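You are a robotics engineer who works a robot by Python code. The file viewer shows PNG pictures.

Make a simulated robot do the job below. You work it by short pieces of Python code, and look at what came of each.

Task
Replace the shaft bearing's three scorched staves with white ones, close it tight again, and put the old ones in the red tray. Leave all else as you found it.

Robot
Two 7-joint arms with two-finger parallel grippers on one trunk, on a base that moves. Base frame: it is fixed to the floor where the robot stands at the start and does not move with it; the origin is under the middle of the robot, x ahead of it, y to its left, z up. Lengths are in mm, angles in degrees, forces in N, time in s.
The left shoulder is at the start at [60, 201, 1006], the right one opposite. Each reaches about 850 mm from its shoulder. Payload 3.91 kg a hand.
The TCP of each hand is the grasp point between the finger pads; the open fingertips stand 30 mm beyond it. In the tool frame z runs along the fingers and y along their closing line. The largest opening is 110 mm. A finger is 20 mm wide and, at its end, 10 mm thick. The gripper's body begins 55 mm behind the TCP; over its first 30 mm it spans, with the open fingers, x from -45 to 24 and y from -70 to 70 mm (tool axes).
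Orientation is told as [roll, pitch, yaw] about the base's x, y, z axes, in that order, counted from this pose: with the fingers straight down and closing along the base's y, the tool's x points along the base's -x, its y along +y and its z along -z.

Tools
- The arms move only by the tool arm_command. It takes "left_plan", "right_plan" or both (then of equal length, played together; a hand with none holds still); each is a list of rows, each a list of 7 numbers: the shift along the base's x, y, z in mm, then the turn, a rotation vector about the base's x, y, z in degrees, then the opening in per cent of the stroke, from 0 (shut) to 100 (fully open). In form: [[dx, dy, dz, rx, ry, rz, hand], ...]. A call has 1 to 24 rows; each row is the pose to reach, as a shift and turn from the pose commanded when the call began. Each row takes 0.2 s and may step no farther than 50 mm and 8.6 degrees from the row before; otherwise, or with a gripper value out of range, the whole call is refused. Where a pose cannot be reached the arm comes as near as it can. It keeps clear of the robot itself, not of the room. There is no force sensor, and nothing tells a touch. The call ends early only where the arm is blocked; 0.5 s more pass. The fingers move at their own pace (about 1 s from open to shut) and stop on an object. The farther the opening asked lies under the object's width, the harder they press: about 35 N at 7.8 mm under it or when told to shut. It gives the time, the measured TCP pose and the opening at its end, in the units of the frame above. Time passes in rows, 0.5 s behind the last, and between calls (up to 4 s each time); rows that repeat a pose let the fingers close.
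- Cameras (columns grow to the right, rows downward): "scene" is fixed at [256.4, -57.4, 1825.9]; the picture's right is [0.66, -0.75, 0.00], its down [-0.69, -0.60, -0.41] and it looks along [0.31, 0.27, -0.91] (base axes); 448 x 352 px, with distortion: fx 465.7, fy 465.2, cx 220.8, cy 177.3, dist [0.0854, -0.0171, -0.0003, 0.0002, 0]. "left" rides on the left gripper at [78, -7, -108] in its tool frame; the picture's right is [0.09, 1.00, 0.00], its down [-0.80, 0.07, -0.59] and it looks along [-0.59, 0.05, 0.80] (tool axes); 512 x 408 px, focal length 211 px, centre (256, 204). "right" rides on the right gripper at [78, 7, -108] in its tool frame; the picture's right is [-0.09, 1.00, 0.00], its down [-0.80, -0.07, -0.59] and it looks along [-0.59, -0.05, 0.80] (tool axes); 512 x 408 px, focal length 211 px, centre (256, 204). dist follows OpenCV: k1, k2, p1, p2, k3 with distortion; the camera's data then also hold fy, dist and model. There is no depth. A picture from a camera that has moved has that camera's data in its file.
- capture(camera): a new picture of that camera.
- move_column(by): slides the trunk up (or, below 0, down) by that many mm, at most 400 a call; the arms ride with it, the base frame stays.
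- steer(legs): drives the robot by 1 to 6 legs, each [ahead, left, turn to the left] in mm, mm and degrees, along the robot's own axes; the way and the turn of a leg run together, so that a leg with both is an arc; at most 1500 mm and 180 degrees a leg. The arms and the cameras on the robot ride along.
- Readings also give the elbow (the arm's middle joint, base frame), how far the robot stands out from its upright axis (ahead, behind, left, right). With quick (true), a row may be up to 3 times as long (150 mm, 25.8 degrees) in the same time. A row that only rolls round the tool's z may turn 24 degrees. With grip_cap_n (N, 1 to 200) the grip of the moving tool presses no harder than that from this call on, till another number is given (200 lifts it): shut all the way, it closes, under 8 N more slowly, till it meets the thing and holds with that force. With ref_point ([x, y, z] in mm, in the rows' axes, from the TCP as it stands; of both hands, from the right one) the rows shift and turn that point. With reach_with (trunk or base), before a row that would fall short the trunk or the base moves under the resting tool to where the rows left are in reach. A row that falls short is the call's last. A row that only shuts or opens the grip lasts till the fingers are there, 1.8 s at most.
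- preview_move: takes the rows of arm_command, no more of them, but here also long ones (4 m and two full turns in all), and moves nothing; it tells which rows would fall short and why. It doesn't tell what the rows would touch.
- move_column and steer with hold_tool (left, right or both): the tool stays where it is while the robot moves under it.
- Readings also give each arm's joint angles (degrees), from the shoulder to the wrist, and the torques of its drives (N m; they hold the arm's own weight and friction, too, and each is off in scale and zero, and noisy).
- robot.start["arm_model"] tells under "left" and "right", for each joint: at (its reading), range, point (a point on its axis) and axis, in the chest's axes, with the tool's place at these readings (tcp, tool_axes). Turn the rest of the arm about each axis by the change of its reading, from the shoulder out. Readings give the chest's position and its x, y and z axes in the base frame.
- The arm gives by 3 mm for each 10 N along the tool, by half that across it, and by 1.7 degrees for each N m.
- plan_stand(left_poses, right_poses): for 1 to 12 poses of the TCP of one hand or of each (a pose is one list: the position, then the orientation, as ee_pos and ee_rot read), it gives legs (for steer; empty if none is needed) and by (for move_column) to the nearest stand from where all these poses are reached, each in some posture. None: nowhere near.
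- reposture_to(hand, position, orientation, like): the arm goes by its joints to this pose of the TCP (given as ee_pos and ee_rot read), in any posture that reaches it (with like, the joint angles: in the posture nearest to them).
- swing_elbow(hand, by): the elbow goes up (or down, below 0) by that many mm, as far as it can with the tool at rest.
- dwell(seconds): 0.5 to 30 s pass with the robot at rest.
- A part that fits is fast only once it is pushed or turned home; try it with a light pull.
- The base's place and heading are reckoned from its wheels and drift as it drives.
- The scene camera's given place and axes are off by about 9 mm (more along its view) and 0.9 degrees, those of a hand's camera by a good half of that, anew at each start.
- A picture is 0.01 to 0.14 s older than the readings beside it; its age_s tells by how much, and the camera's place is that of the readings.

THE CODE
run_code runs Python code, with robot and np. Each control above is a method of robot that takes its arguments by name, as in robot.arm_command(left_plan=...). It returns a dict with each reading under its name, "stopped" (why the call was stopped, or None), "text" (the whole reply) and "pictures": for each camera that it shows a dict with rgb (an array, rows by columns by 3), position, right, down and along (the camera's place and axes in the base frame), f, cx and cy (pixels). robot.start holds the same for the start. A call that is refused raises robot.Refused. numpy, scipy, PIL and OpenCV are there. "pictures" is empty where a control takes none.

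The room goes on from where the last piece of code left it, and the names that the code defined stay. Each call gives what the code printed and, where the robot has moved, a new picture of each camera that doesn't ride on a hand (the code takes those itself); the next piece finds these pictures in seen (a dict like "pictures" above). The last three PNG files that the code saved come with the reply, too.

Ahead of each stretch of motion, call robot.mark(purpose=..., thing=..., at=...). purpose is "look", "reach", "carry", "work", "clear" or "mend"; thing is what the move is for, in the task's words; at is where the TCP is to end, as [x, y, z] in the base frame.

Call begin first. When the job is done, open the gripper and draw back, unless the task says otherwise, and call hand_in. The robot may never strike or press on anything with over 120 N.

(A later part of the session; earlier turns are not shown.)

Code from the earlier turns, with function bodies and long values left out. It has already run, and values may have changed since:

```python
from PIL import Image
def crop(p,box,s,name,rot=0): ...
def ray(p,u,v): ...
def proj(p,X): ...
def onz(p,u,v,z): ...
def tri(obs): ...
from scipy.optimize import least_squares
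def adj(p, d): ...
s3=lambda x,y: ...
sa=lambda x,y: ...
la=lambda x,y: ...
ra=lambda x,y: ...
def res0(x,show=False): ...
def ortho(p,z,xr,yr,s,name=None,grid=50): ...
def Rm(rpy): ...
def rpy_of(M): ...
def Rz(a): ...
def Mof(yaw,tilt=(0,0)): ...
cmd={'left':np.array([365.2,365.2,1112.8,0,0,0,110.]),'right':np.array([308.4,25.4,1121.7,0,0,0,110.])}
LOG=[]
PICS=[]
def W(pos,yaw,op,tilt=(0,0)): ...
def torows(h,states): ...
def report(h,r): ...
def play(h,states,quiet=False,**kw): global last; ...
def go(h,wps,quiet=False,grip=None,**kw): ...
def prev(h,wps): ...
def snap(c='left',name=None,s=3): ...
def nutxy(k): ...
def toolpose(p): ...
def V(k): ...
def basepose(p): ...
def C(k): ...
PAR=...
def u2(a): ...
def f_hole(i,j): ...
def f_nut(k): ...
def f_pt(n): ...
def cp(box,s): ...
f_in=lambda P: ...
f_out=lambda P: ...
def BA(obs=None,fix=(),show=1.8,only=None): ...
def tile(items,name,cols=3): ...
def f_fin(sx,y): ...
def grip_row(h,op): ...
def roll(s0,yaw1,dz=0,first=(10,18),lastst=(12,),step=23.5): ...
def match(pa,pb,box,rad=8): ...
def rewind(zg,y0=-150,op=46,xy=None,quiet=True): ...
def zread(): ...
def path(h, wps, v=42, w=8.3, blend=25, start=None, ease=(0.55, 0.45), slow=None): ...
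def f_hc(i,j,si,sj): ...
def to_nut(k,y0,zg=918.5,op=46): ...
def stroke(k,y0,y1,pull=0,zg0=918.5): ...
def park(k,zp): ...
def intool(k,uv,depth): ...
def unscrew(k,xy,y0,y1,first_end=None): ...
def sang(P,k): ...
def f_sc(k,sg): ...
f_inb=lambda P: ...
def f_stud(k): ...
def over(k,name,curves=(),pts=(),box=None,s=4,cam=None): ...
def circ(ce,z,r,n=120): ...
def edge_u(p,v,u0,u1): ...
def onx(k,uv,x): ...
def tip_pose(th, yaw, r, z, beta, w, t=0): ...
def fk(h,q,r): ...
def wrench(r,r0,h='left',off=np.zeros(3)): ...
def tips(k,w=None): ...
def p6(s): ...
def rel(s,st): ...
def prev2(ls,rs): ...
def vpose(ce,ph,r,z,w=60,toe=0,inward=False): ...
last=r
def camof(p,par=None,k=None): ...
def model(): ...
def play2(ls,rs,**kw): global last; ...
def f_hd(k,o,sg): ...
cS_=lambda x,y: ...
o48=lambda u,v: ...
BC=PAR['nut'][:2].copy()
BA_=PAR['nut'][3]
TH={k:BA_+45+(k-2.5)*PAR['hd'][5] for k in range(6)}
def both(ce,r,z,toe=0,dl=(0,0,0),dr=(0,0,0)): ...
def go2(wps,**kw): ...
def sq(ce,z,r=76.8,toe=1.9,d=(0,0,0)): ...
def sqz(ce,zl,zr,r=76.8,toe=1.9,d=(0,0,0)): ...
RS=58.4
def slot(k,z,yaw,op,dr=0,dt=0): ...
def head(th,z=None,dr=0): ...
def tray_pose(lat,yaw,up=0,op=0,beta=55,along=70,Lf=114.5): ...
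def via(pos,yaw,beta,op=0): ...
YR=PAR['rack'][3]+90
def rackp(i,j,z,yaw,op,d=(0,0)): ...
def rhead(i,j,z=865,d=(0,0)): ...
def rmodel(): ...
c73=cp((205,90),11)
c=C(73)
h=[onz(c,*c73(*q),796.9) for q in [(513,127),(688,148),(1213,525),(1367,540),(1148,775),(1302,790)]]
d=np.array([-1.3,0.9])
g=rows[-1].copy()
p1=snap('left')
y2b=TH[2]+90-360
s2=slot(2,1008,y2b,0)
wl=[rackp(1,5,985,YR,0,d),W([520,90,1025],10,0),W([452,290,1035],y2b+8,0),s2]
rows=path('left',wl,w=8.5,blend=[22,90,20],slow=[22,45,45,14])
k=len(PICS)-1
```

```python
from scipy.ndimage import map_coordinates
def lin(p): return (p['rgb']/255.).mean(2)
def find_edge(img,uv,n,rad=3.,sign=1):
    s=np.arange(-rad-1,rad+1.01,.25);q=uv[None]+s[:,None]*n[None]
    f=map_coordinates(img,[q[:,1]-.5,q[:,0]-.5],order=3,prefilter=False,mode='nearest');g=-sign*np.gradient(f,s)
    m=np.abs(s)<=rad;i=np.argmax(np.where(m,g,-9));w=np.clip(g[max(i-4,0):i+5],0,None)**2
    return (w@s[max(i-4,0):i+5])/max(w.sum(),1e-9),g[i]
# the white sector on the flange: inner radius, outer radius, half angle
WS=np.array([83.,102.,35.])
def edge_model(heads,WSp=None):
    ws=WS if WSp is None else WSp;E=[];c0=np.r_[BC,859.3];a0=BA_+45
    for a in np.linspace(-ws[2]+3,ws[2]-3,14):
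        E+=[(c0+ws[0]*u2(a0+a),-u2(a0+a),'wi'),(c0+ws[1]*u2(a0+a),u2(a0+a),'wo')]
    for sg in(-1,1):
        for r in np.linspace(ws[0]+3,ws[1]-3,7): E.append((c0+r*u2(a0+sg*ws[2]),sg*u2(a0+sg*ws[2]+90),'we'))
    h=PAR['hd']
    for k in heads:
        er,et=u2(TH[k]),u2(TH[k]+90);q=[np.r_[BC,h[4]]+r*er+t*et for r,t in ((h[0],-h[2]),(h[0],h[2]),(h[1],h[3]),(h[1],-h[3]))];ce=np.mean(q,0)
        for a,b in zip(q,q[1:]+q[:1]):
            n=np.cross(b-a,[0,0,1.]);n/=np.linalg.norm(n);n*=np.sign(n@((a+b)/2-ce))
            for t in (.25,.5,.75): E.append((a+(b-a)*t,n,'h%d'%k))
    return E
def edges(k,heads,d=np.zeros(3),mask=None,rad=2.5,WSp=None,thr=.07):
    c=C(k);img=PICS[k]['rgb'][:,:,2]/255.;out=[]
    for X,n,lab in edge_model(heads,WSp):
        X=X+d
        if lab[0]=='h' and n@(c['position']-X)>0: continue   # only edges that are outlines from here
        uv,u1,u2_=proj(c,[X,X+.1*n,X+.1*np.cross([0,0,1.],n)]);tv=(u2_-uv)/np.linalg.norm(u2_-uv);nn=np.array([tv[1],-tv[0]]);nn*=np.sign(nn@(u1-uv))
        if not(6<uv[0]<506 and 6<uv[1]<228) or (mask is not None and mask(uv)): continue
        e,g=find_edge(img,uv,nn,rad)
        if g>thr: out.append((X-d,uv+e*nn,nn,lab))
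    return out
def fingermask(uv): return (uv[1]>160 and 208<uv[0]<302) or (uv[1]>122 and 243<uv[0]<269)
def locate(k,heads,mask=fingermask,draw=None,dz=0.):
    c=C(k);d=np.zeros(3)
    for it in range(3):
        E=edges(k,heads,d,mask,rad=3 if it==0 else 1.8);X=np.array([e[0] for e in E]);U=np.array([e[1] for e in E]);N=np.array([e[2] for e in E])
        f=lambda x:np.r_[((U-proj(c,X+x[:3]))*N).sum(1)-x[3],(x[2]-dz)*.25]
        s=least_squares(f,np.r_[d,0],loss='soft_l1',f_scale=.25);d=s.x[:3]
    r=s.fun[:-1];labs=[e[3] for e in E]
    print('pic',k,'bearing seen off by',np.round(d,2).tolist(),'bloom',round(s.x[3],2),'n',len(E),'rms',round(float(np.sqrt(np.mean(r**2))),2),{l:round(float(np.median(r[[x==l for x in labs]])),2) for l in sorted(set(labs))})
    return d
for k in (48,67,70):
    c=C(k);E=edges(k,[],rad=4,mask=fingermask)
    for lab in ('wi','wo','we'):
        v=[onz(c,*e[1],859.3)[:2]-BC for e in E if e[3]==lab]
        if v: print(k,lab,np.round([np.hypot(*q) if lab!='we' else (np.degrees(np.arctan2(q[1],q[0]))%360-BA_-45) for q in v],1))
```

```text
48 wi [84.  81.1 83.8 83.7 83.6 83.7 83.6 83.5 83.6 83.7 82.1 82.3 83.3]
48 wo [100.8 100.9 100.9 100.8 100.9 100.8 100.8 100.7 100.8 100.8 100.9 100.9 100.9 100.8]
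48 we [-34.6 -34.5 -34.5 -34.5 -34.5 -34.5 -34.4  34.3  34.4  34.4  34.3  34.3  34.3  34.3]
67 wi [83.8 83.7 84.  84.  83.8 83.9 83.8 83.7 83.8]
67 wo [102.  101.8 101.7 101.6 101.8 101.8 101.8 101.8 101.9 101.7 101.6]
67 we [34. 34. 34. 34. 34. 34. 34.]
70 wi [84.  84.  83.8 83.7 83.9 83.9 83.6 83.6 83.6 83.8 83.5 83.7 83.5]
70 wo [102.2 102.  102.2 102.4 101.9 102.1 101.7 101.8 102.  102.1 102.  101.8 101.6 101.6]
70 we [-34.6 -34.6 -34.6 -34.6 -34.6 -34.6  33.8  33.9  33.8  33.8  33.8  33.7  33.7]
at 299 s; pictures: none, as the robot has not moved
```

```python
WS=np.array([83.8,101.7,34.2])
def slotframe(X,k,d):
    v=np.array(X)-np.r_[BC,0]-d;return np.array([v@u2(TH[k])-RS,v@u2(TH[k]+90),v[2]])
d67=locate(67,[1,2,4,5],mask=lambda uv:uv[1]>160 and (208<uv[0]<244 or 266<uv[0]<302))
for k in (68,69,70):
    d=locate(k,[0,3,4,5]);c=C(k);print('  tcp in slot',slotframe(c['t'],2,d),'axis at 114',slotframe(c['t']+c['M']@[0,0,114],2,d))
d75=locate(75,[0,1,5]);c=C(75);print('  tcp in slot',slotframe(c['t'],2,d75),'axis at 114',slotframe(c['t']+c['M']@[0,0,114],2,d75))
def hand_stave(k,sg,ztop=14,x0=0):
    # outline of an ideal stave in the tool: sg = side of the wide back along the tool's y
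    c=C(k);q=[(x0+12.1,sg*6.7),(x0+6.9,-sg*6.7),(x0-6.9,-sg*6.7),(x0-12.1,sg*6.7)]
    seg=[((*q[0],ztop+100),(*q[1],ztop+100)),((*q[0],ztop),(*q[1],ztop)),((*q[2],ztop),(*q[3],ztop)),((*q[0],ztop+100),(*q[0],30)),((*q[1],ztop+100),(*q[1],30))]
    return np.concatenate([c['t']+np.linspace(a,b,8)@c['M'].T for a,b in seg])
def inv(k,box,s,curves):
    c=dict(C(k));rgb=c['rgb'].astype(float);c['rgb']=np.clip(255*(rgb/255)**2.2,0,255).astype('u1');return over(k,None,curves,box=box,s=s,cam=c)
Image.fromarray(np.hstack([inv(70,(235,115,275,210),15,[(hand_stave(70,1,14.5),(255,0,0))]),inv(75,(235,115,275,210),15,[(hand_stave(75,-1),(255,0,0))])])).save('a.png')
```

```text
pic 67 bearing seen off by [-0.32, 0.26, -0.63] bloom 0.03 n 52 rms 0.38 {'h1': 0.28, 'h2': 0.63, 'h4': 0.09, 'h5': -0.41, 'we': -0.07, 'wi': 0.15, 'wo': -0.05}
pic 68 bearing seen off by [-0.46, 0.46, -1.03] bloom -0.07 n 42 rms 0.38 {'h3': -0.18, 'h4': 0.22, 'h5': -0.31, 'we': -0.2, 'wi': 0.23, 'wo': 0.05}
  tcp in slot [  0.4   0.5 893.8] axis at 114 [  0.7   0.3 779.8]
pic 69 bearing seen off by [-0.18, 0.32, 0.28] bloom -0.05 n 43 rms 0.34 {'h3': -0.25, 'h4': 0.23, 'h5': -0.2, 'we': -0.22, 'wi': 0.22, 'wo': 0.04}
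  tcp in slot [  0.6   0.5 908.8] axis at 114 [  0.5   0.3 794.8]
pic 70 bearing seen off by [-0.36, 0.64, -0.07] bloom 0.12 n 62 rms 0.18 {'h3': 0.01, 'h4': 0.05, 'h5': -0.03, 'we': 0.02, 'wi': 0.08, 'wo': -0.04}
  tcp in slot [   0.3    0.9 1014.4] axis at 114 [  0.3   0.9 900.4]
pic 75 bearing seen off by [-0.96, -0.3, -0.08] bloom 0.2 n 36 rms 0.32 {'h0': 0.46, 'h1': -0.05, 'we': 0.05, 'wi': -0.08, 'wo': -0.13}
  tcp in slot [  0.2  -1.2 997.4] axis at 114 [  0.1  -1.2 883.4]
at 299 s; pictures: a.png
```

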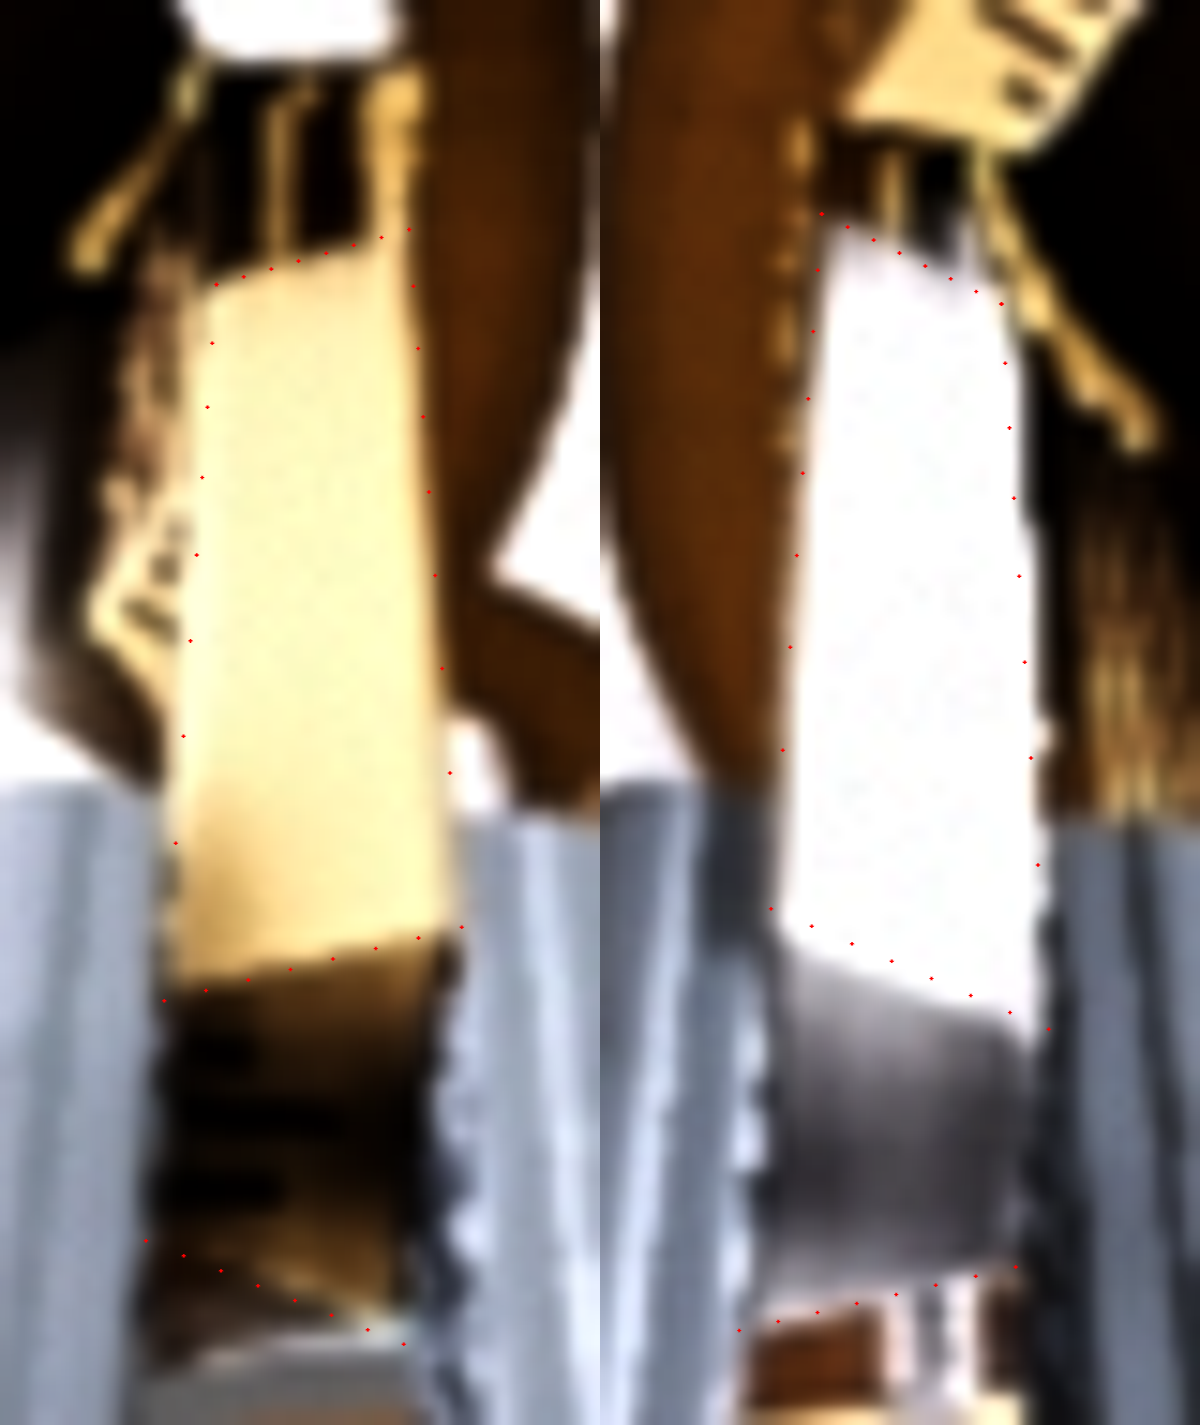

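```python
over(75,'a.png',model()+[(hand_stave(75,1),(255,255,0))],s=3)
crop(seen['scene'],(0,0,448,352),3,'b.png')
```

```text
at 299 s; pictures: a.png, b.png
```

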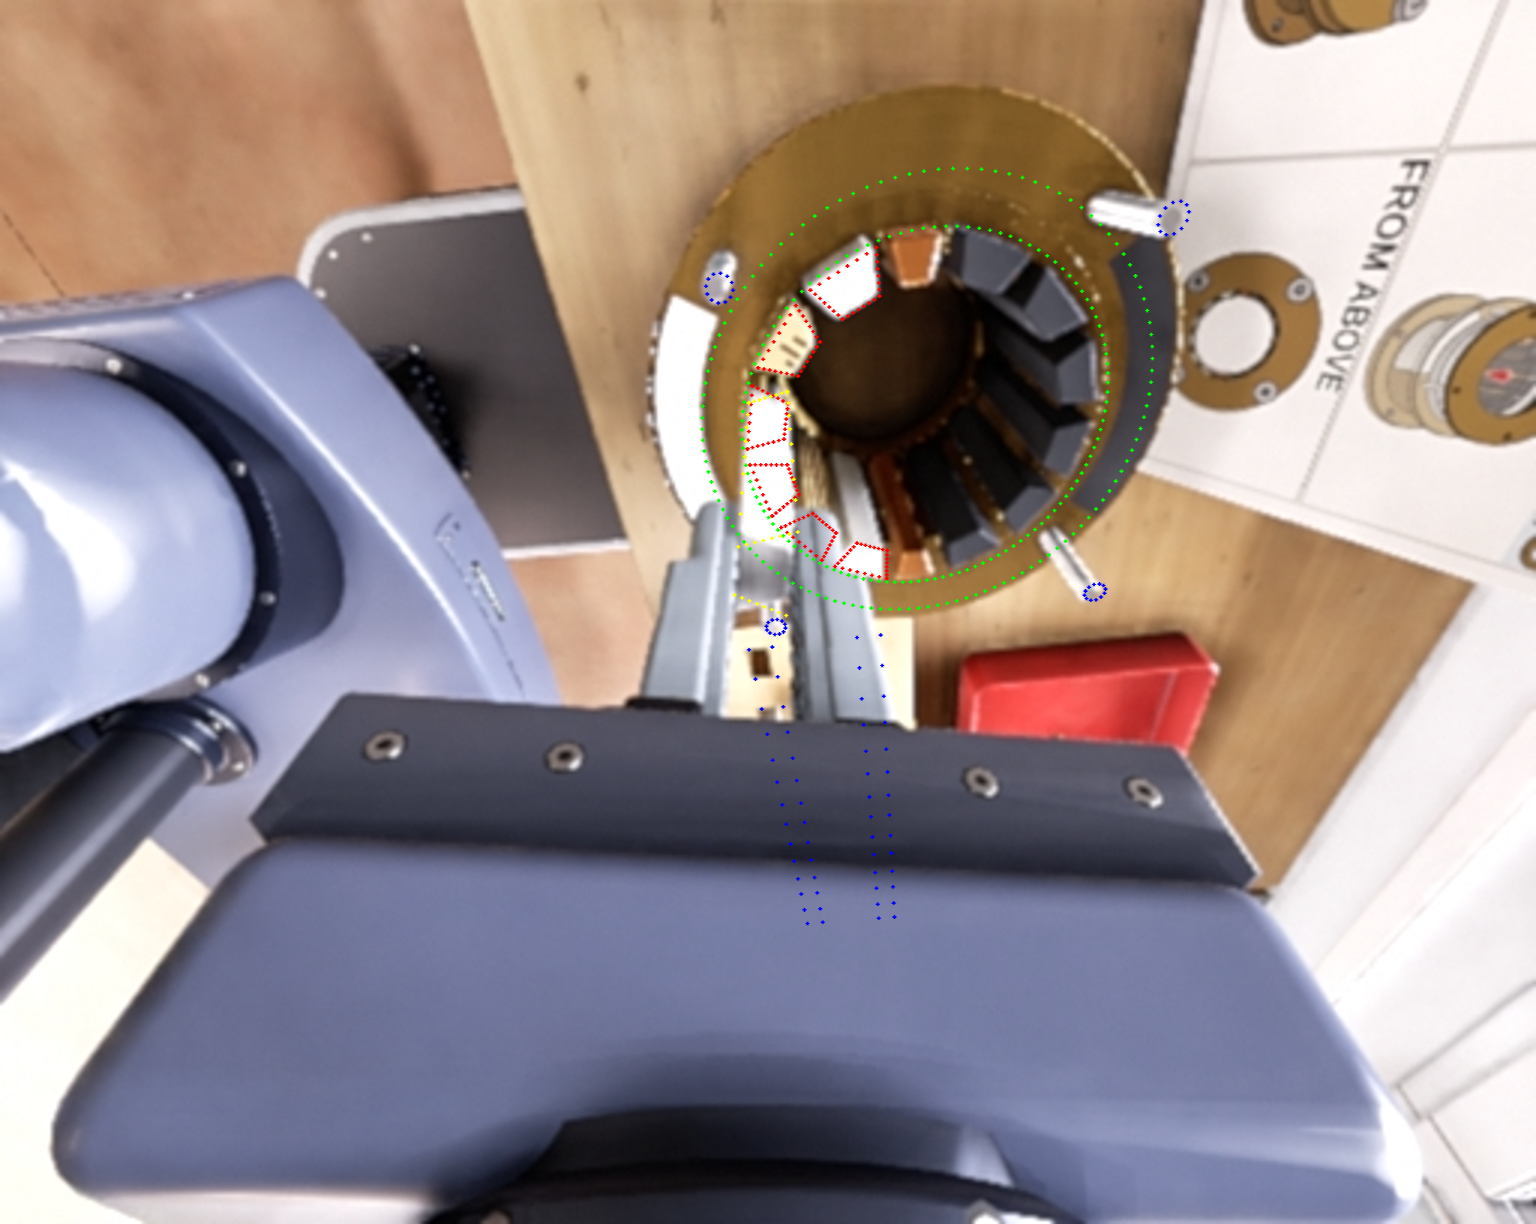

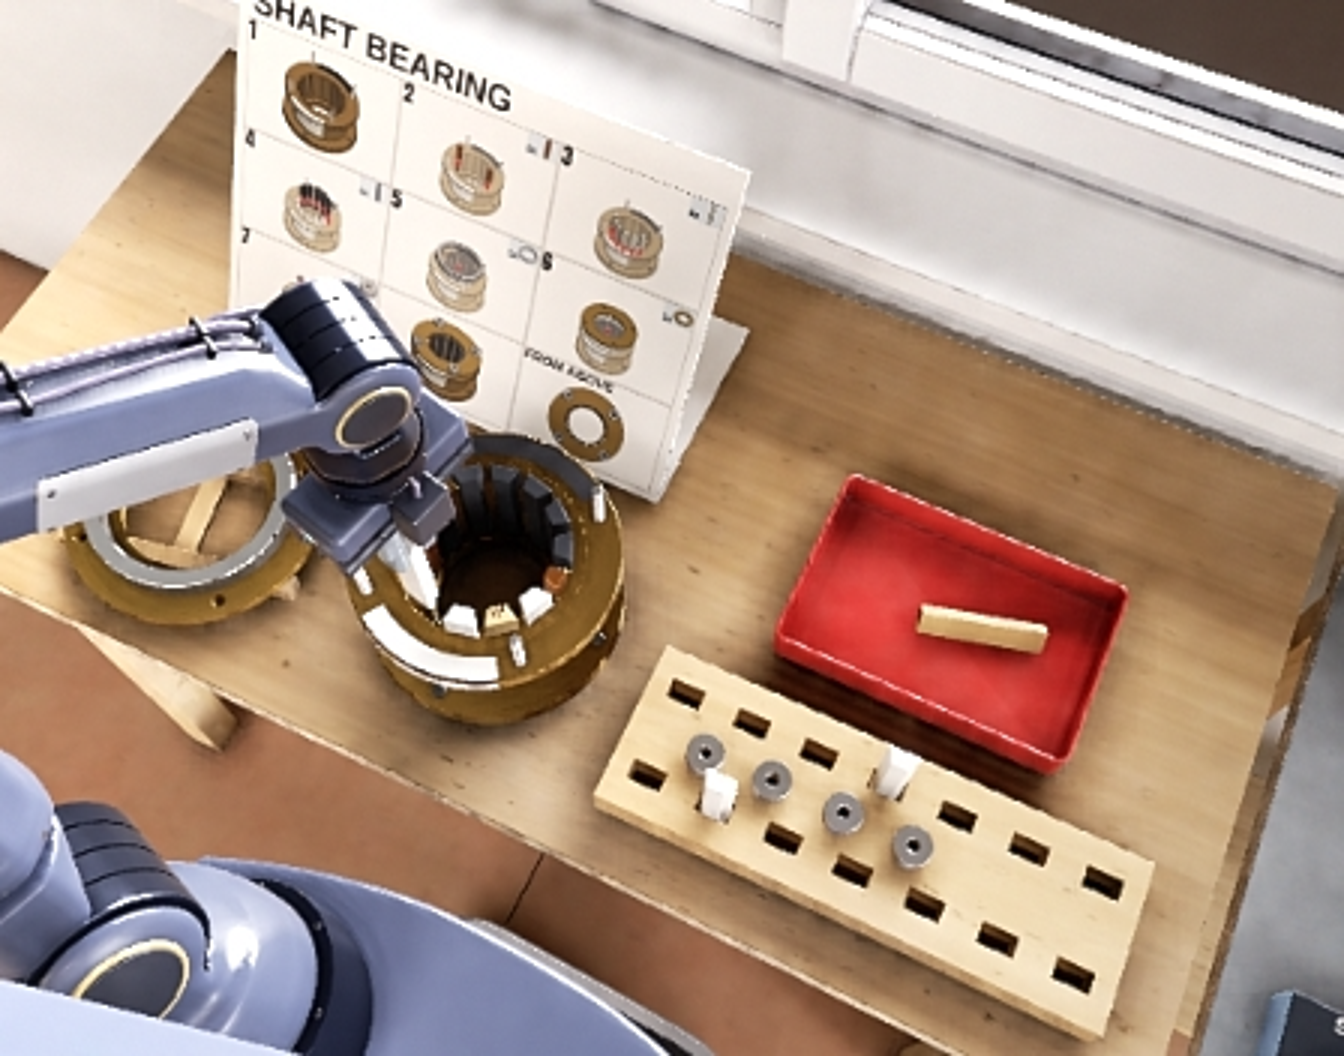

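```python
r0=last
robot.mark(purpose='carry',thing='white stave, into the empty groove of the shaft bearing',at=[*map(float,slot(2,891.3,y2b,0)[:3])])
r=go('left',[slot(2,986,y2b,0,.2,1.3),slot(2,967,y2b,0,.2,1.3)],blend=3,slow=[8,6])
p=snap('left');k=len(PICS)-1
print(wrench(r,r0))
d=locate(k,[0,1]);c=C(k)
print(slotframe(c['t']+c['M']@[0,0,114],2,d))
over(k,'a.png',[(hand_stave(k,-1),(0,255,255))],box=(200,70,330,220),s=8)
```

```text
t=300.3 left pos [441.5 312.5 967.8] err [-0.5 -1.1  0.8] rerr [ 0.4 -0.2  0.2] yaw -88.0 w 12.5 q7 -72.4 tq [-3.09, -6.78, 3.15, -5.03, 0.51, -0.42, 0.0] 
pic 76
[ 0.4 -2.9 -0.7]
pic 76 bearing seen off by [0.39, -0.17, 0.09] bloom 0.09 n 34 rms 0.36 {'h0': 0.58, 'h1': -0.12, 'we': 0.06, 'wi': -0.14, 'wo': -0.08}
[  1.1   1.3 853.3]
at 300 s; pictures: scene, a.png
```

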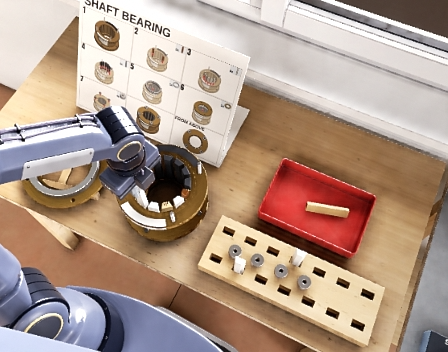

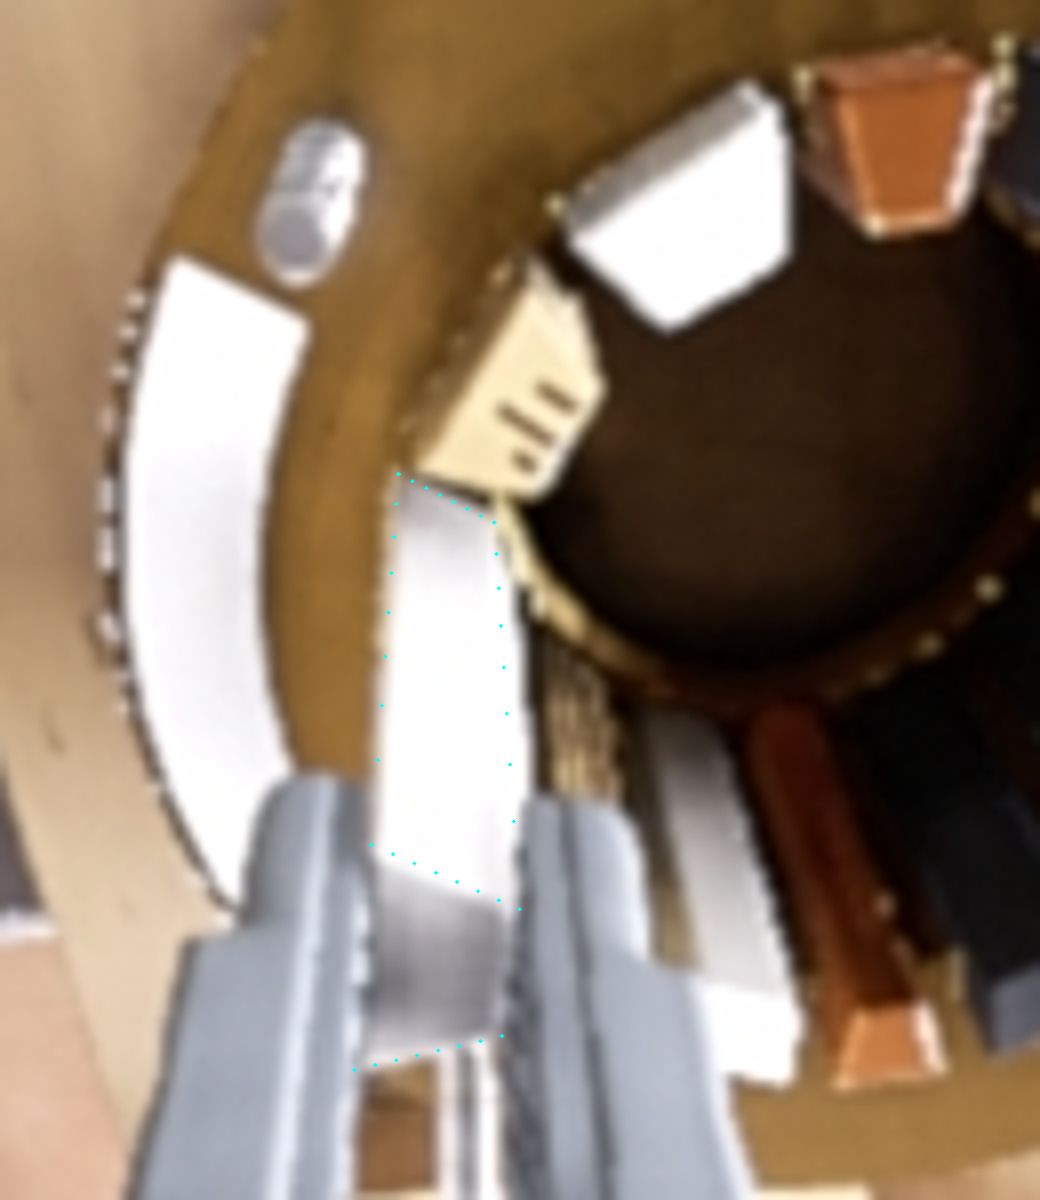

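```python
r1=r
r=go('left',[slot(2,945,y2b,0,-.1,.7),slot(2,896,y2b,0,0,.5)],blend=3,slow=[10,12])
p=snap('left');p['free']=False;k=len(PICS)-1
print(wrench(r,r1))
d=locate(k,[0,1]);c=C(k)
print(slotframe(c['t']+c['M']@[0,0,14],2,d))
over(k,'a.png',[(hand_stave(k,-1),(0,255,255))],box=(180,70,330,230),s=7)
```

```text
t=302.4 left pos [441.  314.  895.2] err [-1.2 -0.4 -0.8] rerr [ 0.1 -0.1  0.2] yaw -88.0 w 12.5 q7 -70.0 tq [-3.66, -7.15, 3.09, -4.62, 0.29, -0.49, 0.02] 
pic 77
[ 0.4  0.4 -0.4]
pic 77 bearing seen off by [-0.07, -0.63, -1.16] bloom 0.15 n 26 rms 0.61 {'h0': 0.34, 'h1': -0.32, 'we': -0.08, 'wi': 0.1, 'wo': -0.0}
[  0.6   0.3 882.9]
at 302 s; pictures: scene, a.png
```

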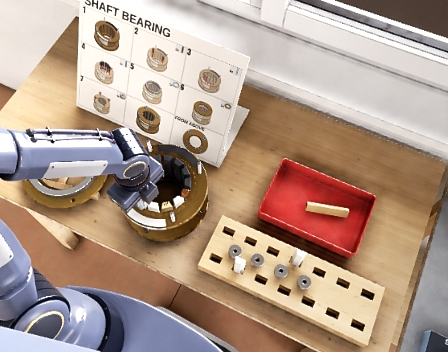

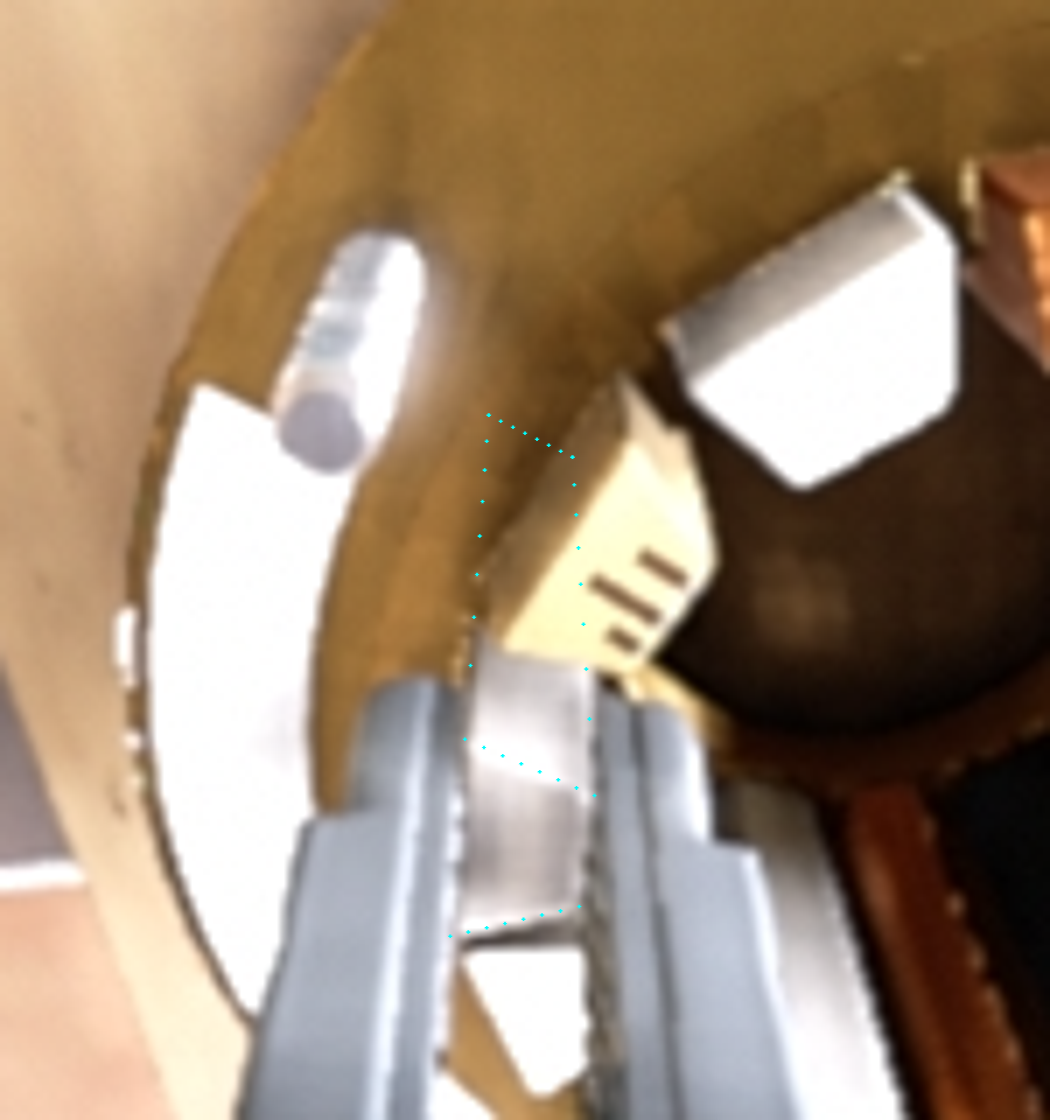

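```python
r2=r
robot.mark(purpose='work',thing='white stave, pressed home in its groove',at=[*map(float,slot(2,891,y2b,0)[:3])])
r=go('left',[slot(2,886,y2b,0,0,.5)],slow=[3.5])
p=snap('left');p['free']=False;k=len(PICS)-1
print(wrench(r,r2))
d=locate(k,[0,1]);c=C(k)
print(slotframe(c['t']+c['M']@[0,0,14],2,d))
over(k,'a.png',[(hand_stave(k,-1),(0,255,255))],box=(180,70,330,230),s=7)
```

```text
t=303.4 left pos [441.8 313.7 890.2] err [-0.4 -0.7  4.2] rerr [0.  0.  0.2] yaw -88.0 w 12.5 q7 -69.8 tq [-3.18, -3.44, 2.45, -2.68, 0.26, -0.98, 0.08] 
pic 78
[  2.   -1.5 -13.5]
pic 78 bearing seen off by [-0.0, -0.62, -0.46] bloom -0.0 n 23 rms 0.39 {'h0': 0.29, 'h1': -0.22, 'we': -0.04, 'wi': 0.02, 'wo': -0.02}
[  0.2   0.2 876.7]
at 303 s; pictures: scene, a.png
```

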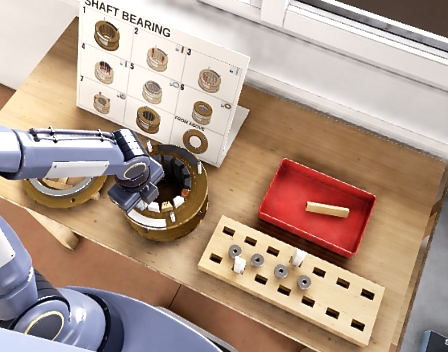

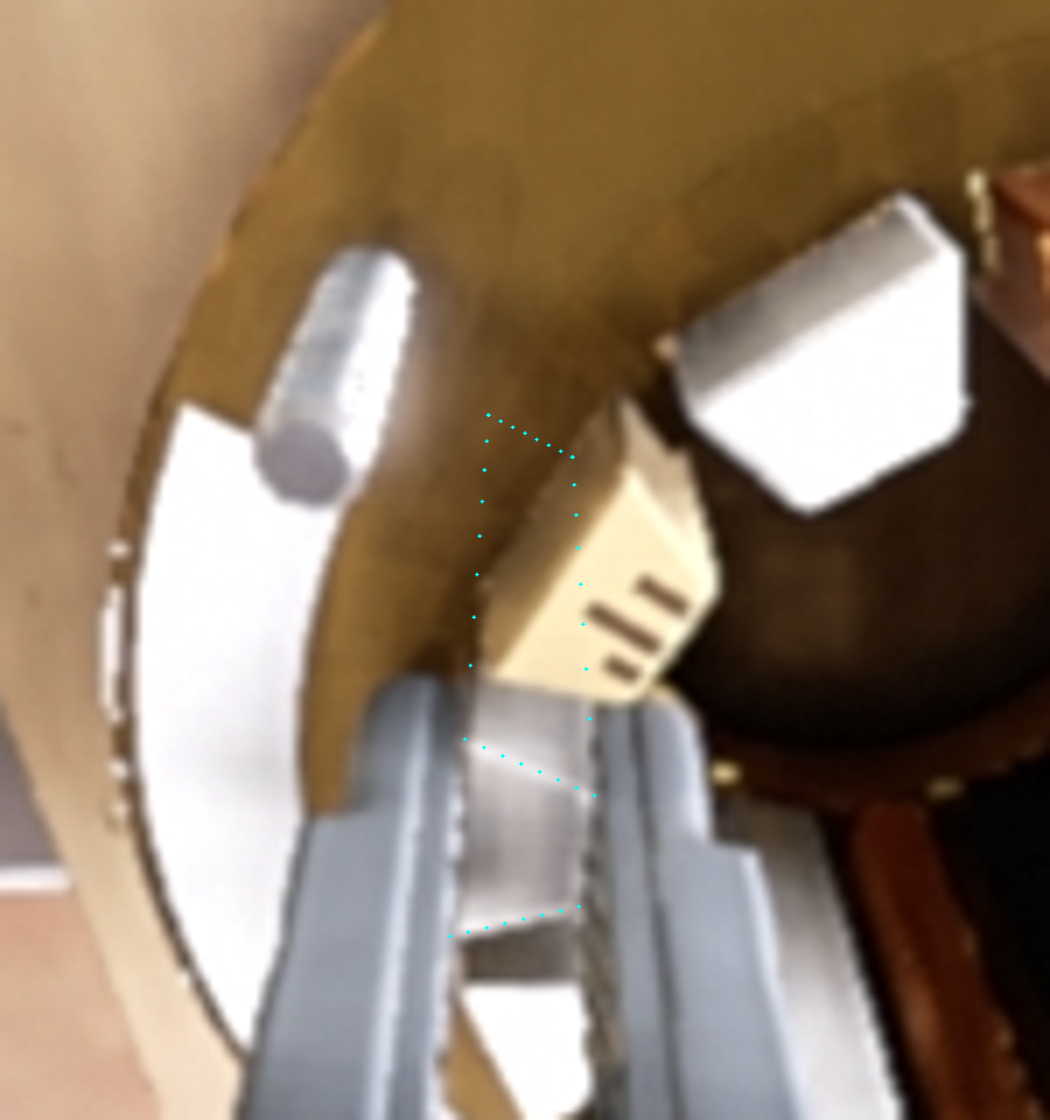

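```python
r3=r
robot.mark(purpose='work',thing='white stave, light pull to check its seat',at=[*map(float,slot(2,893,y2b,0)[:3])])
r=go('left',[slot(2,893.5,y2b,0,0,.5)],slow=[4])
p=snap('left');p['free']=False;k=len(PICS)-1
print(wrench(r,r2),wrench(r,r3))
d=locate(k,[0,1]);c=C(k)
print(slotframe(c['t']+c['M']@[0,0,14],2,d))
tile([(PICS[j],(200,100,320,230),4) for j in (77,78,79)],'a.png')
```

```text
t=304.5 left pos [441.5 314.1 893.2] err [-0.7 -0.3 -0.3] rerr [-0.1 -0.1  0.1] yaw -88.0 w 12.5 q7 -70.2 tq [-3.19, -8.53, 2.45, -4.5, -0.09, 0.1, -0.02] 
pic 79
[-1.4  3.5  3.8] [-3.5  4.9 17.2]
pic 79 bearing seen off by [-0.08, -1.09, -0.55] bloom 0.06 n 23 rms 0.43 {'h0': 0.38, 'h1': -0.33, 'we': -0.1, 'wi': 0.04, 'wo': -0.03}
[  0.2  -0.1 879.8]
at 304 s; pictures: scene, a.png
```

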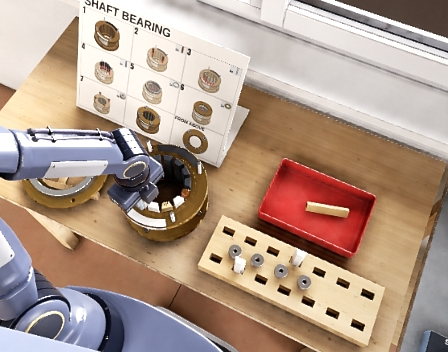

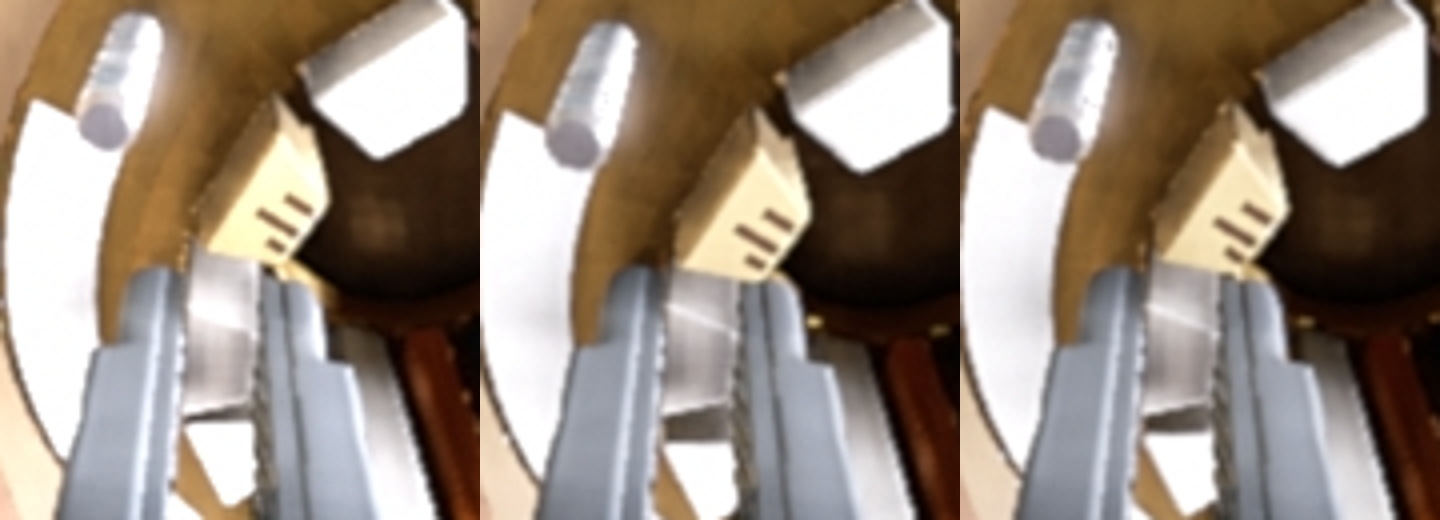

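```python
for i,(h,c,r_) in enumerate(LOG[-26:]):
    if isinstance(c,np.ndarray) and h in('left','right'):
        print(len(LOG)-26+i,h,r_['t'],c,np.array(r_[h+'_ee_pos'])-c[:3],r_[h+'_gripper_width'],r_[h+'_joint torques'])
    else: print(len(LOG)-26+i,h)
for k in range(66,76): print(k,PICS[k].get('cmd'),PICS[k].get('w'))
tile([(PICS[j],(190,80,330,230),4) for j in (67,68,69,70)],'a.png',2)
```

```text
59 left 216.1 [499.7 316.7 906.3  15.3   0.    0.  100. ] [ 0.2 -0.1  1.3] 88.2 [-6.19, -10.59, 1.82, -4.53, 0.49, 0.04, 0.01]
60 left 224.5 [499.7 316.7 908.6  15.3   0.    0.  100. ] [-0.4 -0.7  0.7] 92.4 [-5.65, -11.69, 1.02, -4.9, 0.14, 0.16, 0.02]
61 left 226.5 [499.7 316.7 925.   15.3   0.    0.   97.2] [-0.9  0.8 -5. ] 92.3 [-7.77, -17.34, 0.75, -9.03, 0.0, 0.15, -0.03]
62 left 227.9 [499.7 316.7 938.   15.3   0.    0.  110. ] [ 0.5 -0.8 -4.6] 92.5 [-7.8, -17.07, 0.92, -8.98, 0.0, 0.04, 0.03]
63 left 235.0 [396.  555.5 803.5  15.3   0.    0.  110. ] [0.8 0.  1.5] 92.5 [-3.89, -12.77, 0.45, -3.88, 0.15, -0.19, -0.03]
64 left 239.0 [396.  555.5 803.5  15.3   0.    0.   80. ] [ 0.5 -0.1 -0.8] 79.6 [-4.59, -15.57, -0.35, -4.19, -0.05, 0.09, -0.03]
65 left 241.5 [492.  343.  955.   15.3   0.    0.   60. ] [ 1.6 -1.5  0.2] 59.2 [-5.09, -10.8, 1.0, -5.63, 0.1, 0.12, -0.01]
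66 left 244.2 [457.8 315.3 913.4  91.9  -0.9  28.   21. ] [-0.8 -0.2 -0. ] 20.4 [-6.18, -14.12, -1.51, -4.29, -0.2, 0.42, -0.04]
67 left 245.5 [448.5 315.  900.   91.9  -0.9  28.   21. ] [ 2.2 -0.5  1.5] 21.3 [-6.09, -12.8, -1.59, -2.13, -0.36, 1.64, 0.04]
68 left 247.1 [448.5 315.  916.4  91.9  -0.9  28.   21. ] [-0.4 -0.2  0.6] 20.5 [-6.47, -13.47, -1.89, -4.28, -0.3, 0.57, 0.03]
69 left 248.8 [441.9 314.8 898.4  91.9  -0.9  28.   21. ] [ 6.3 -1.5  3.1] 22.6 [-3.01, -10.9, -3.09, 2.5, -1.9, 3.93, -0.03]
70 left 249.9 [441.9 314.8 905.9  91.9  -0.9  28.   21. ] [ 5.2 -1.3 -1.3] 23.5 [-4.97, -13.49, -3.16, 1.56, -1.92, 5.09, 0.04]
71 left 253.0 [482.  290.  975.   46.9   0.    0.   60. ] [-0.4 -0.9  0.4] 59.8 [-4.61, -9.43, 0.27, -5.7, 0.01, 0.07, -0.01]
72 left 278.8 [441.5 314.9 892.3  92.    0.    0.    0. ] [-0.9 -0.6 -0.5] 13.0 [-3.45, -7.03, 2.33, -4.13, 0.02, -0.03, 0.0]
73 left 280.1 [441.5 314.9 908.   92.    0.    0.    0. ] [-0.5 -1.3  0.5] 13.0 [-4.01, -6.48, 2.54, -4.54, -0.01, 0.01, 0.06]
74 left 281.9 [ 441.9  314.9 1015.    92.     0.     0.     0. ] [-0.4 -0.4 -1.1] 13.0 [-2.73, -4.62, 2.55, -5.21, 0.02, -0.09, 0.01]
75 left 285.2 [738.9  57.6 836.  105.6 -53.  -14.8   0. ] [-0.3 -2.1  2. ] 13.0 [-6.11, -17.03, 4.03, -3.32, 0.21, -0.08, -0.03]
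76 left 286.2 [738.9  57.6 836.  105.6 -53.  -14.8  26. ] [-0.8 -1.1  0.9] 25.8 [-7.74, -19.06, 4.82, -4.12, 0.63, 0.15, 0.05]
77 left 289.3 [ 606.  -122.6  905.   105.7    0.     0.    26. ] [-0.1 -2.2 -0.7] 25.8 [-4.77, -20.46, 0.09, -5.73, 0.01, -0.1, -0.01]
78 left 291.2 [ 604.7 -121.7  881.   105.7    0.     0.     0. ] [ 0.7 -0.5 -1. ] 12.5 [-4.78, -20.16, 0.02, -5.91, 0.03, -0.01, 0.02]
79 left 294.9 [ 523.5   84.  1021.3   12.8    0.     0.     0. ] [ 0.1 -1.4  0.8] 12.5 [-4.49, -11.08, 1.69, -6.01, -0.01, 0.1, 0.05]
80 left 298.7 [442.1 314.9 997.  -88.    0.    0.    0. ] [-2.2  0.9  1. ] 12.5 [-2.99, -5.73, 2.72, -5.35, -0.02, 0.03, 0.04]
81 left 300.3 [442.  313.6 967.  -88.    0.    0.    0. ] [-0.5 -1.1  0.8] 12.5 [-3.09, -6.78, 3.15, -5.03, 0.51, -0.42, 0.0]
82 left 302.4 [442.2 314.4 896.  -88.    0.    0.    0. ] [-1.2 -0.4 -0.8] 12.5 [-3.66, -7.15, 3.09, -4.62, 0.29, -0.49, 0.02]
83 left 303.4 [442.2 314.4 886.  -88.    0.    0.    0. ] [-0.4 -0.7  4.2] 12.5 [-3.18, -3.44, 2.45, -2.68, 0.26, -0.98, 0.08]
84 left 304.5 [442.2 314.4 893.5 -88.    0.    0.    0. ] [-0.7 -0.3 -0.3] 12.5 [-3.19, -8.53, 2.45, -4.5, -0.09, 0.1, -0.02]
66 [444.5 638.9 860.   60.3   0.   -0.   60. ] 59.6
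67 [442.1 314.9 917.   92.    0.    0.   23. ] 22.6
68 [441.5 314.9 892.3  92.    0.    0.    0. ] 13.0
69 [441.5 314.9 908.   92.    0.    0.    0. ] 13.0
70 [ 441.9  314.9 1015.    92.     0.     0.     0. ] 13.0
71 [738.9  57.6 836.  105.6 -53.  -14.8   0. ] 13.0
72 [738.9  57.6 836.  105.6 -53.  -14.8  26. ] 25.8
73 [ 606.  -122.6  905.   105.7    0.     0.    26. ] 25.8
74 [ 604.7 -121.7  881.   105.7    0.     0.     0. ] 12.5
75 [442.1 314.9 997.  -88.    0.    0.    0. ] 12.5
at 304 s; pictures: a.png
```

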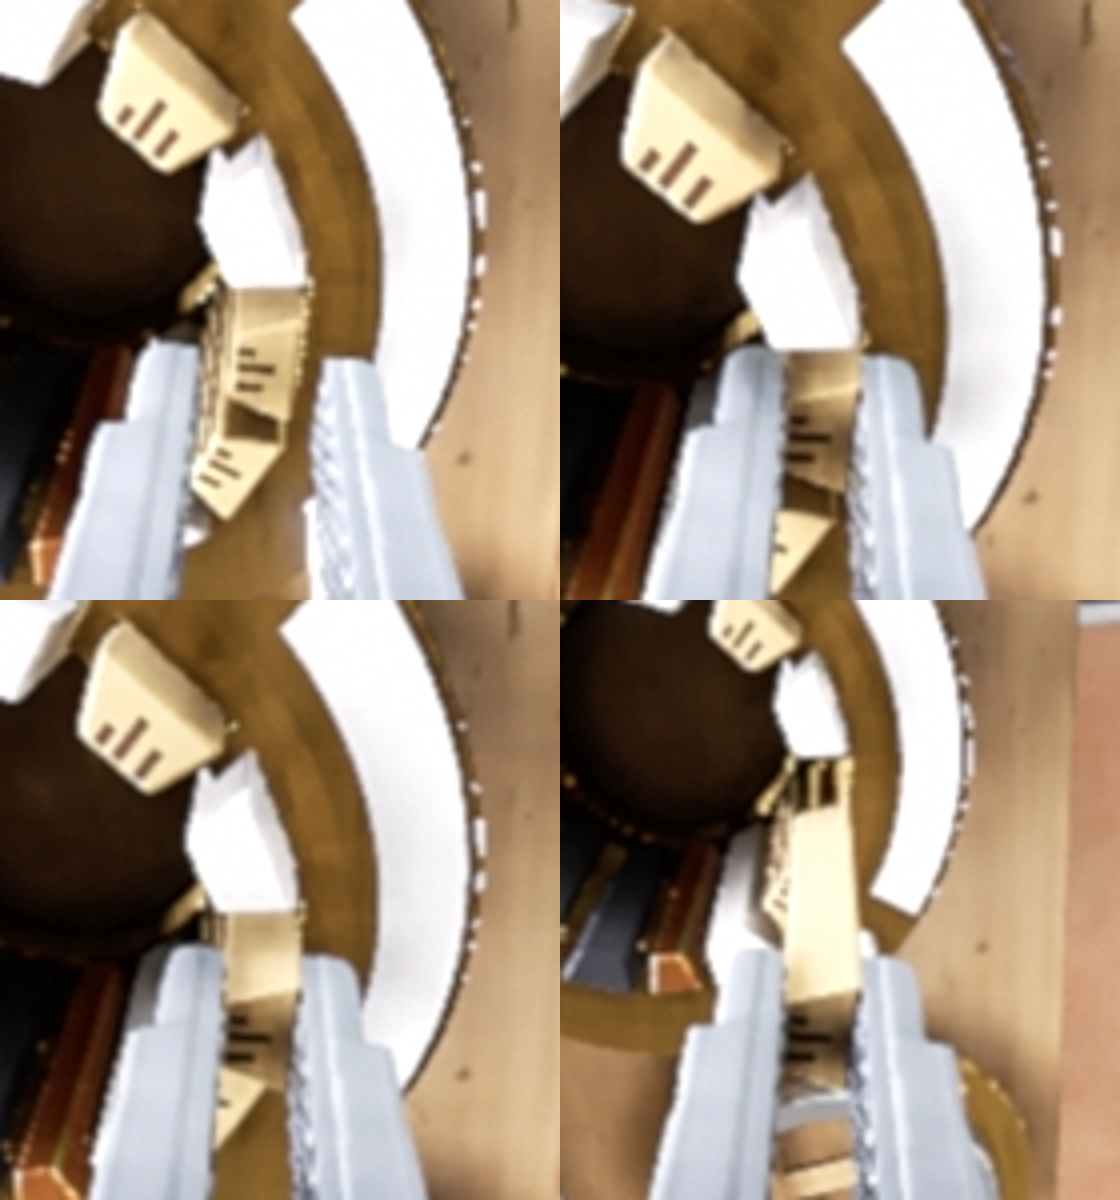

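```python
c=C(75)
def ontool(c,u,v,x):
    d=np.array(c['along'])+(u-c['cx'])/c['f']*np.array(c['right'])+(v-c['cy'])/c['f']*np.array(c['down'])
    o=(np.array(c['position'])-c['t'])@c['M'];d=d@c['M']
    return o+d*(x-o[0])/d[0]
print(c.keys())
box=(195,155,310,250);crop(PICS[75],box,10,'a.png')
```

```text
dict_keys(['rgb', 'position', 'right', 'down', 'along', 'f', 'cx', 'cy', 't', 'M'])
at 304 s; pictures: a.png
```

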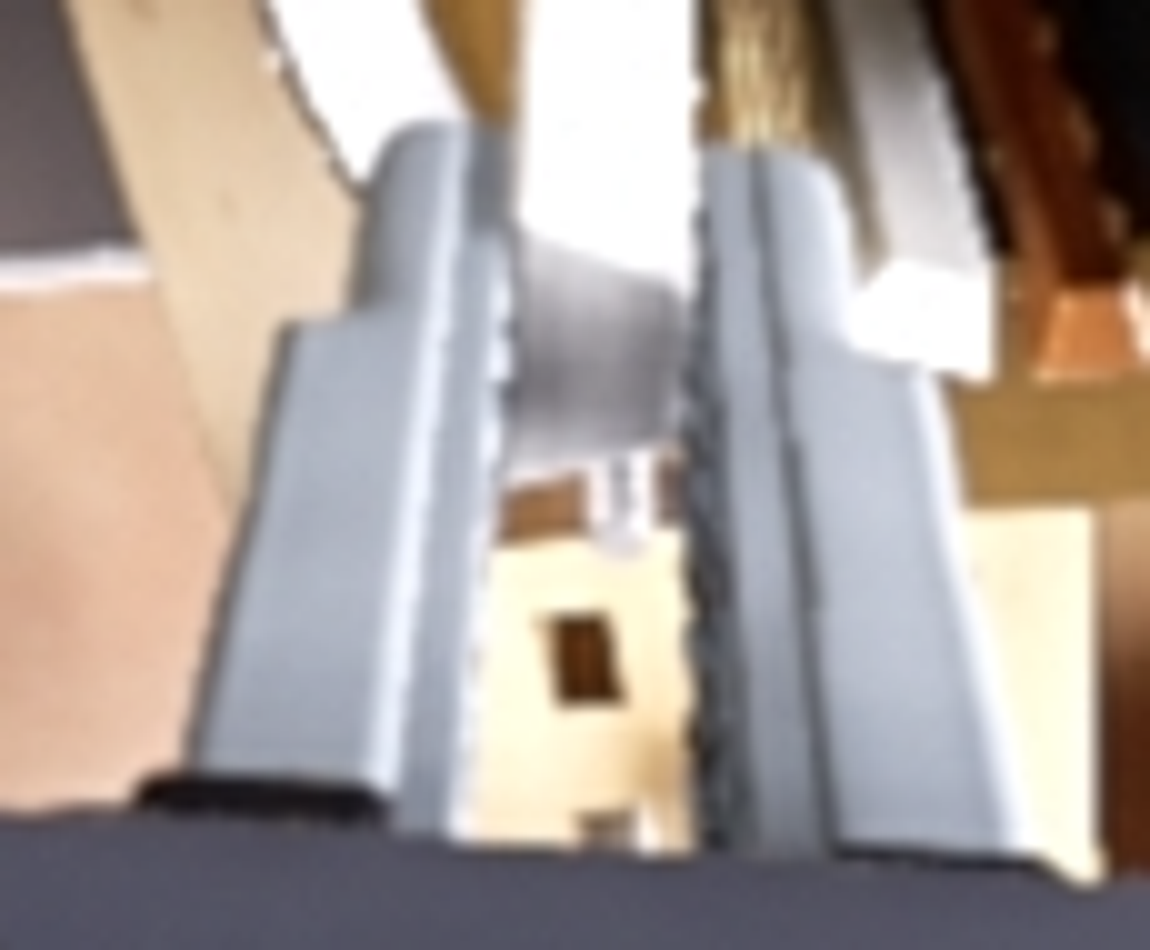

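```python
f=cp(box,10)
for nm,(x,y) in dict(Ltip=(375,150),Lstep_in=(350,315),Lstep=(283,325),Lbase=(188,765),Lblack=(140,785),Rtip=(835,180),Rstepin=(850,345),Rstep=(940,375),Rbase=(1025,840),Lin=(515,250),Rin=(730,350)).items():
    print(nm,ontool(c,*f(x,y),10))
y1a=TH[1]+90-360
print(y1a, slotframe(f_nut(0)(PAR),1,np.zeros(3)), slotframe(f_nut(1)(PAR),4,np.zeros(3)))
prev('left',[slot(2,915,y2b,22),slot(1,917,y1a,22),slot(1,892.3,y1a,22),slot(1,1015,y1a,22),via([470,300,1040],-105,8),via([620,140,965],-80,42),tray_pose(-10,-74.4,35),tray_pose(-10,-74.4)])
```

```text
Ltip [ 10.  -17.   24.2]
Lstep_in [ 10.  -16.7   1.8]
Lstep [ 10.  -20.7   0. ]
Lbase [ 10.  -20.5 -39.6]
Lblack [ 10.  -22.5 -41.2]
Rtip [10.  16.9 25.5]
Rstepin [10.  15.9  2.9]
Rstep [10.  21.6  0.2]
Rbase [ 10.   20.6 -40.9]
Lin [10.  -6.4 11.6]
Rin [10.   7.9  1.2]
-114.79787637089237 [ 32.2  -7.7 898.3] [ 32.2   7.7 898.3]
every row is in reach
at 304 s; pictures: scene
```

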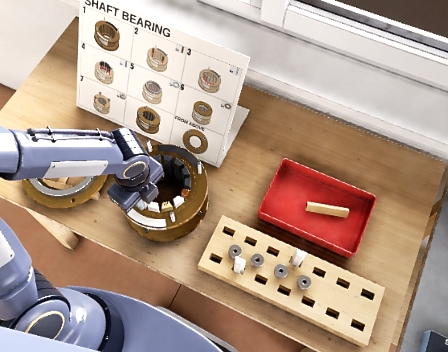

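```python
robot.mark(purpose='work',thing='white stave, pressed home in its groove',at=[*map(float,slot(2,890.3,y2b,0)[:3])])
r=play('left',[slot(2,z,y2b,0,0,.5) for z in (890,886.5,883.5)])
print(wrench(r,r2));p=snap('left');p['free']=False
robot.mark(purpose='clear',thing='white stave',at=[*map(float,slot(2,915,y2b,22)[:3])])
play('left',[slot(2,890.3,y2b,0,0,.5),slot(2,890.3,y2b,22,0,.5)])
robot.mark(purpose='reach',thing='second scorched stave',at=[*map(float,slot(1,892.3,y1a,22)[:3])])
r=go('left',[slot(2,919,y2b,22,0,.5),slot(1,917,y1a,22,-.8)],blend=5,slow=[14,14])
p=snap('left');k=len(PICS)-1
d=locate(k,[0,1]);c=C(k)
print(slotframe(c['t']+c['M']@[0,0,35],1,d))
over(k,'a.png',model(),box=(180,70,330,250),s=6)
```

```text
t=305.3 left pos [440.7 313.8 889.8] err [-1.5 -0.6  6.3] rerr [ 0.  -0.2  0.1] yaw -88.0 w 12.5 q7 -69.8 tq [-1.95, -1.68, 1.64, -0.89, 0.34, -0.66, 0.0] 
[  0.6  -0.8 -19.9]
pic 80
t=306.3 left pos [442.1 312.7 890.4] err [-0.1 -1.7  0.1] rerr [ 0.  -0.1  0.1] yaw -88.0 w 21.9 q7 -69.6 tq [-2.74, -6.98, 2.11, -4.03, -0.14, 0.05, -0.04] 
t=308.0 left pos [447.5 341.9 917.1] err [-0.7  0.8  0.1] rerr [-0.   0.1 -0. ] yaw -114.8 w 21.9 q7 -102.5 tq [-3.61, -8.31, 2.87, -4.28, -0.09, -0.02, 0.02] 
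pic 81
Traceback (most recent call last):
  File "code93", line 9, in <module>
    d=locate(k,[0,1]);c=C(k)
  File "code81", line 40, in locate
    s=least_squares(f,np.r_[d,0],loss='soft_l1',f_scale=.25);d=s.x[:3]
  File "code81", line 39, in <lambda>
    f=lambda x:np.r_[((U-proj(c,X+x[:3]))*N).sum(1)-x[3],(x[2]-dz)*.25]
                                ~^~~~~~
ValueError: operands could not be broadcast together with shapes (0,) (3,)
at 308 s; pictures: scene
```

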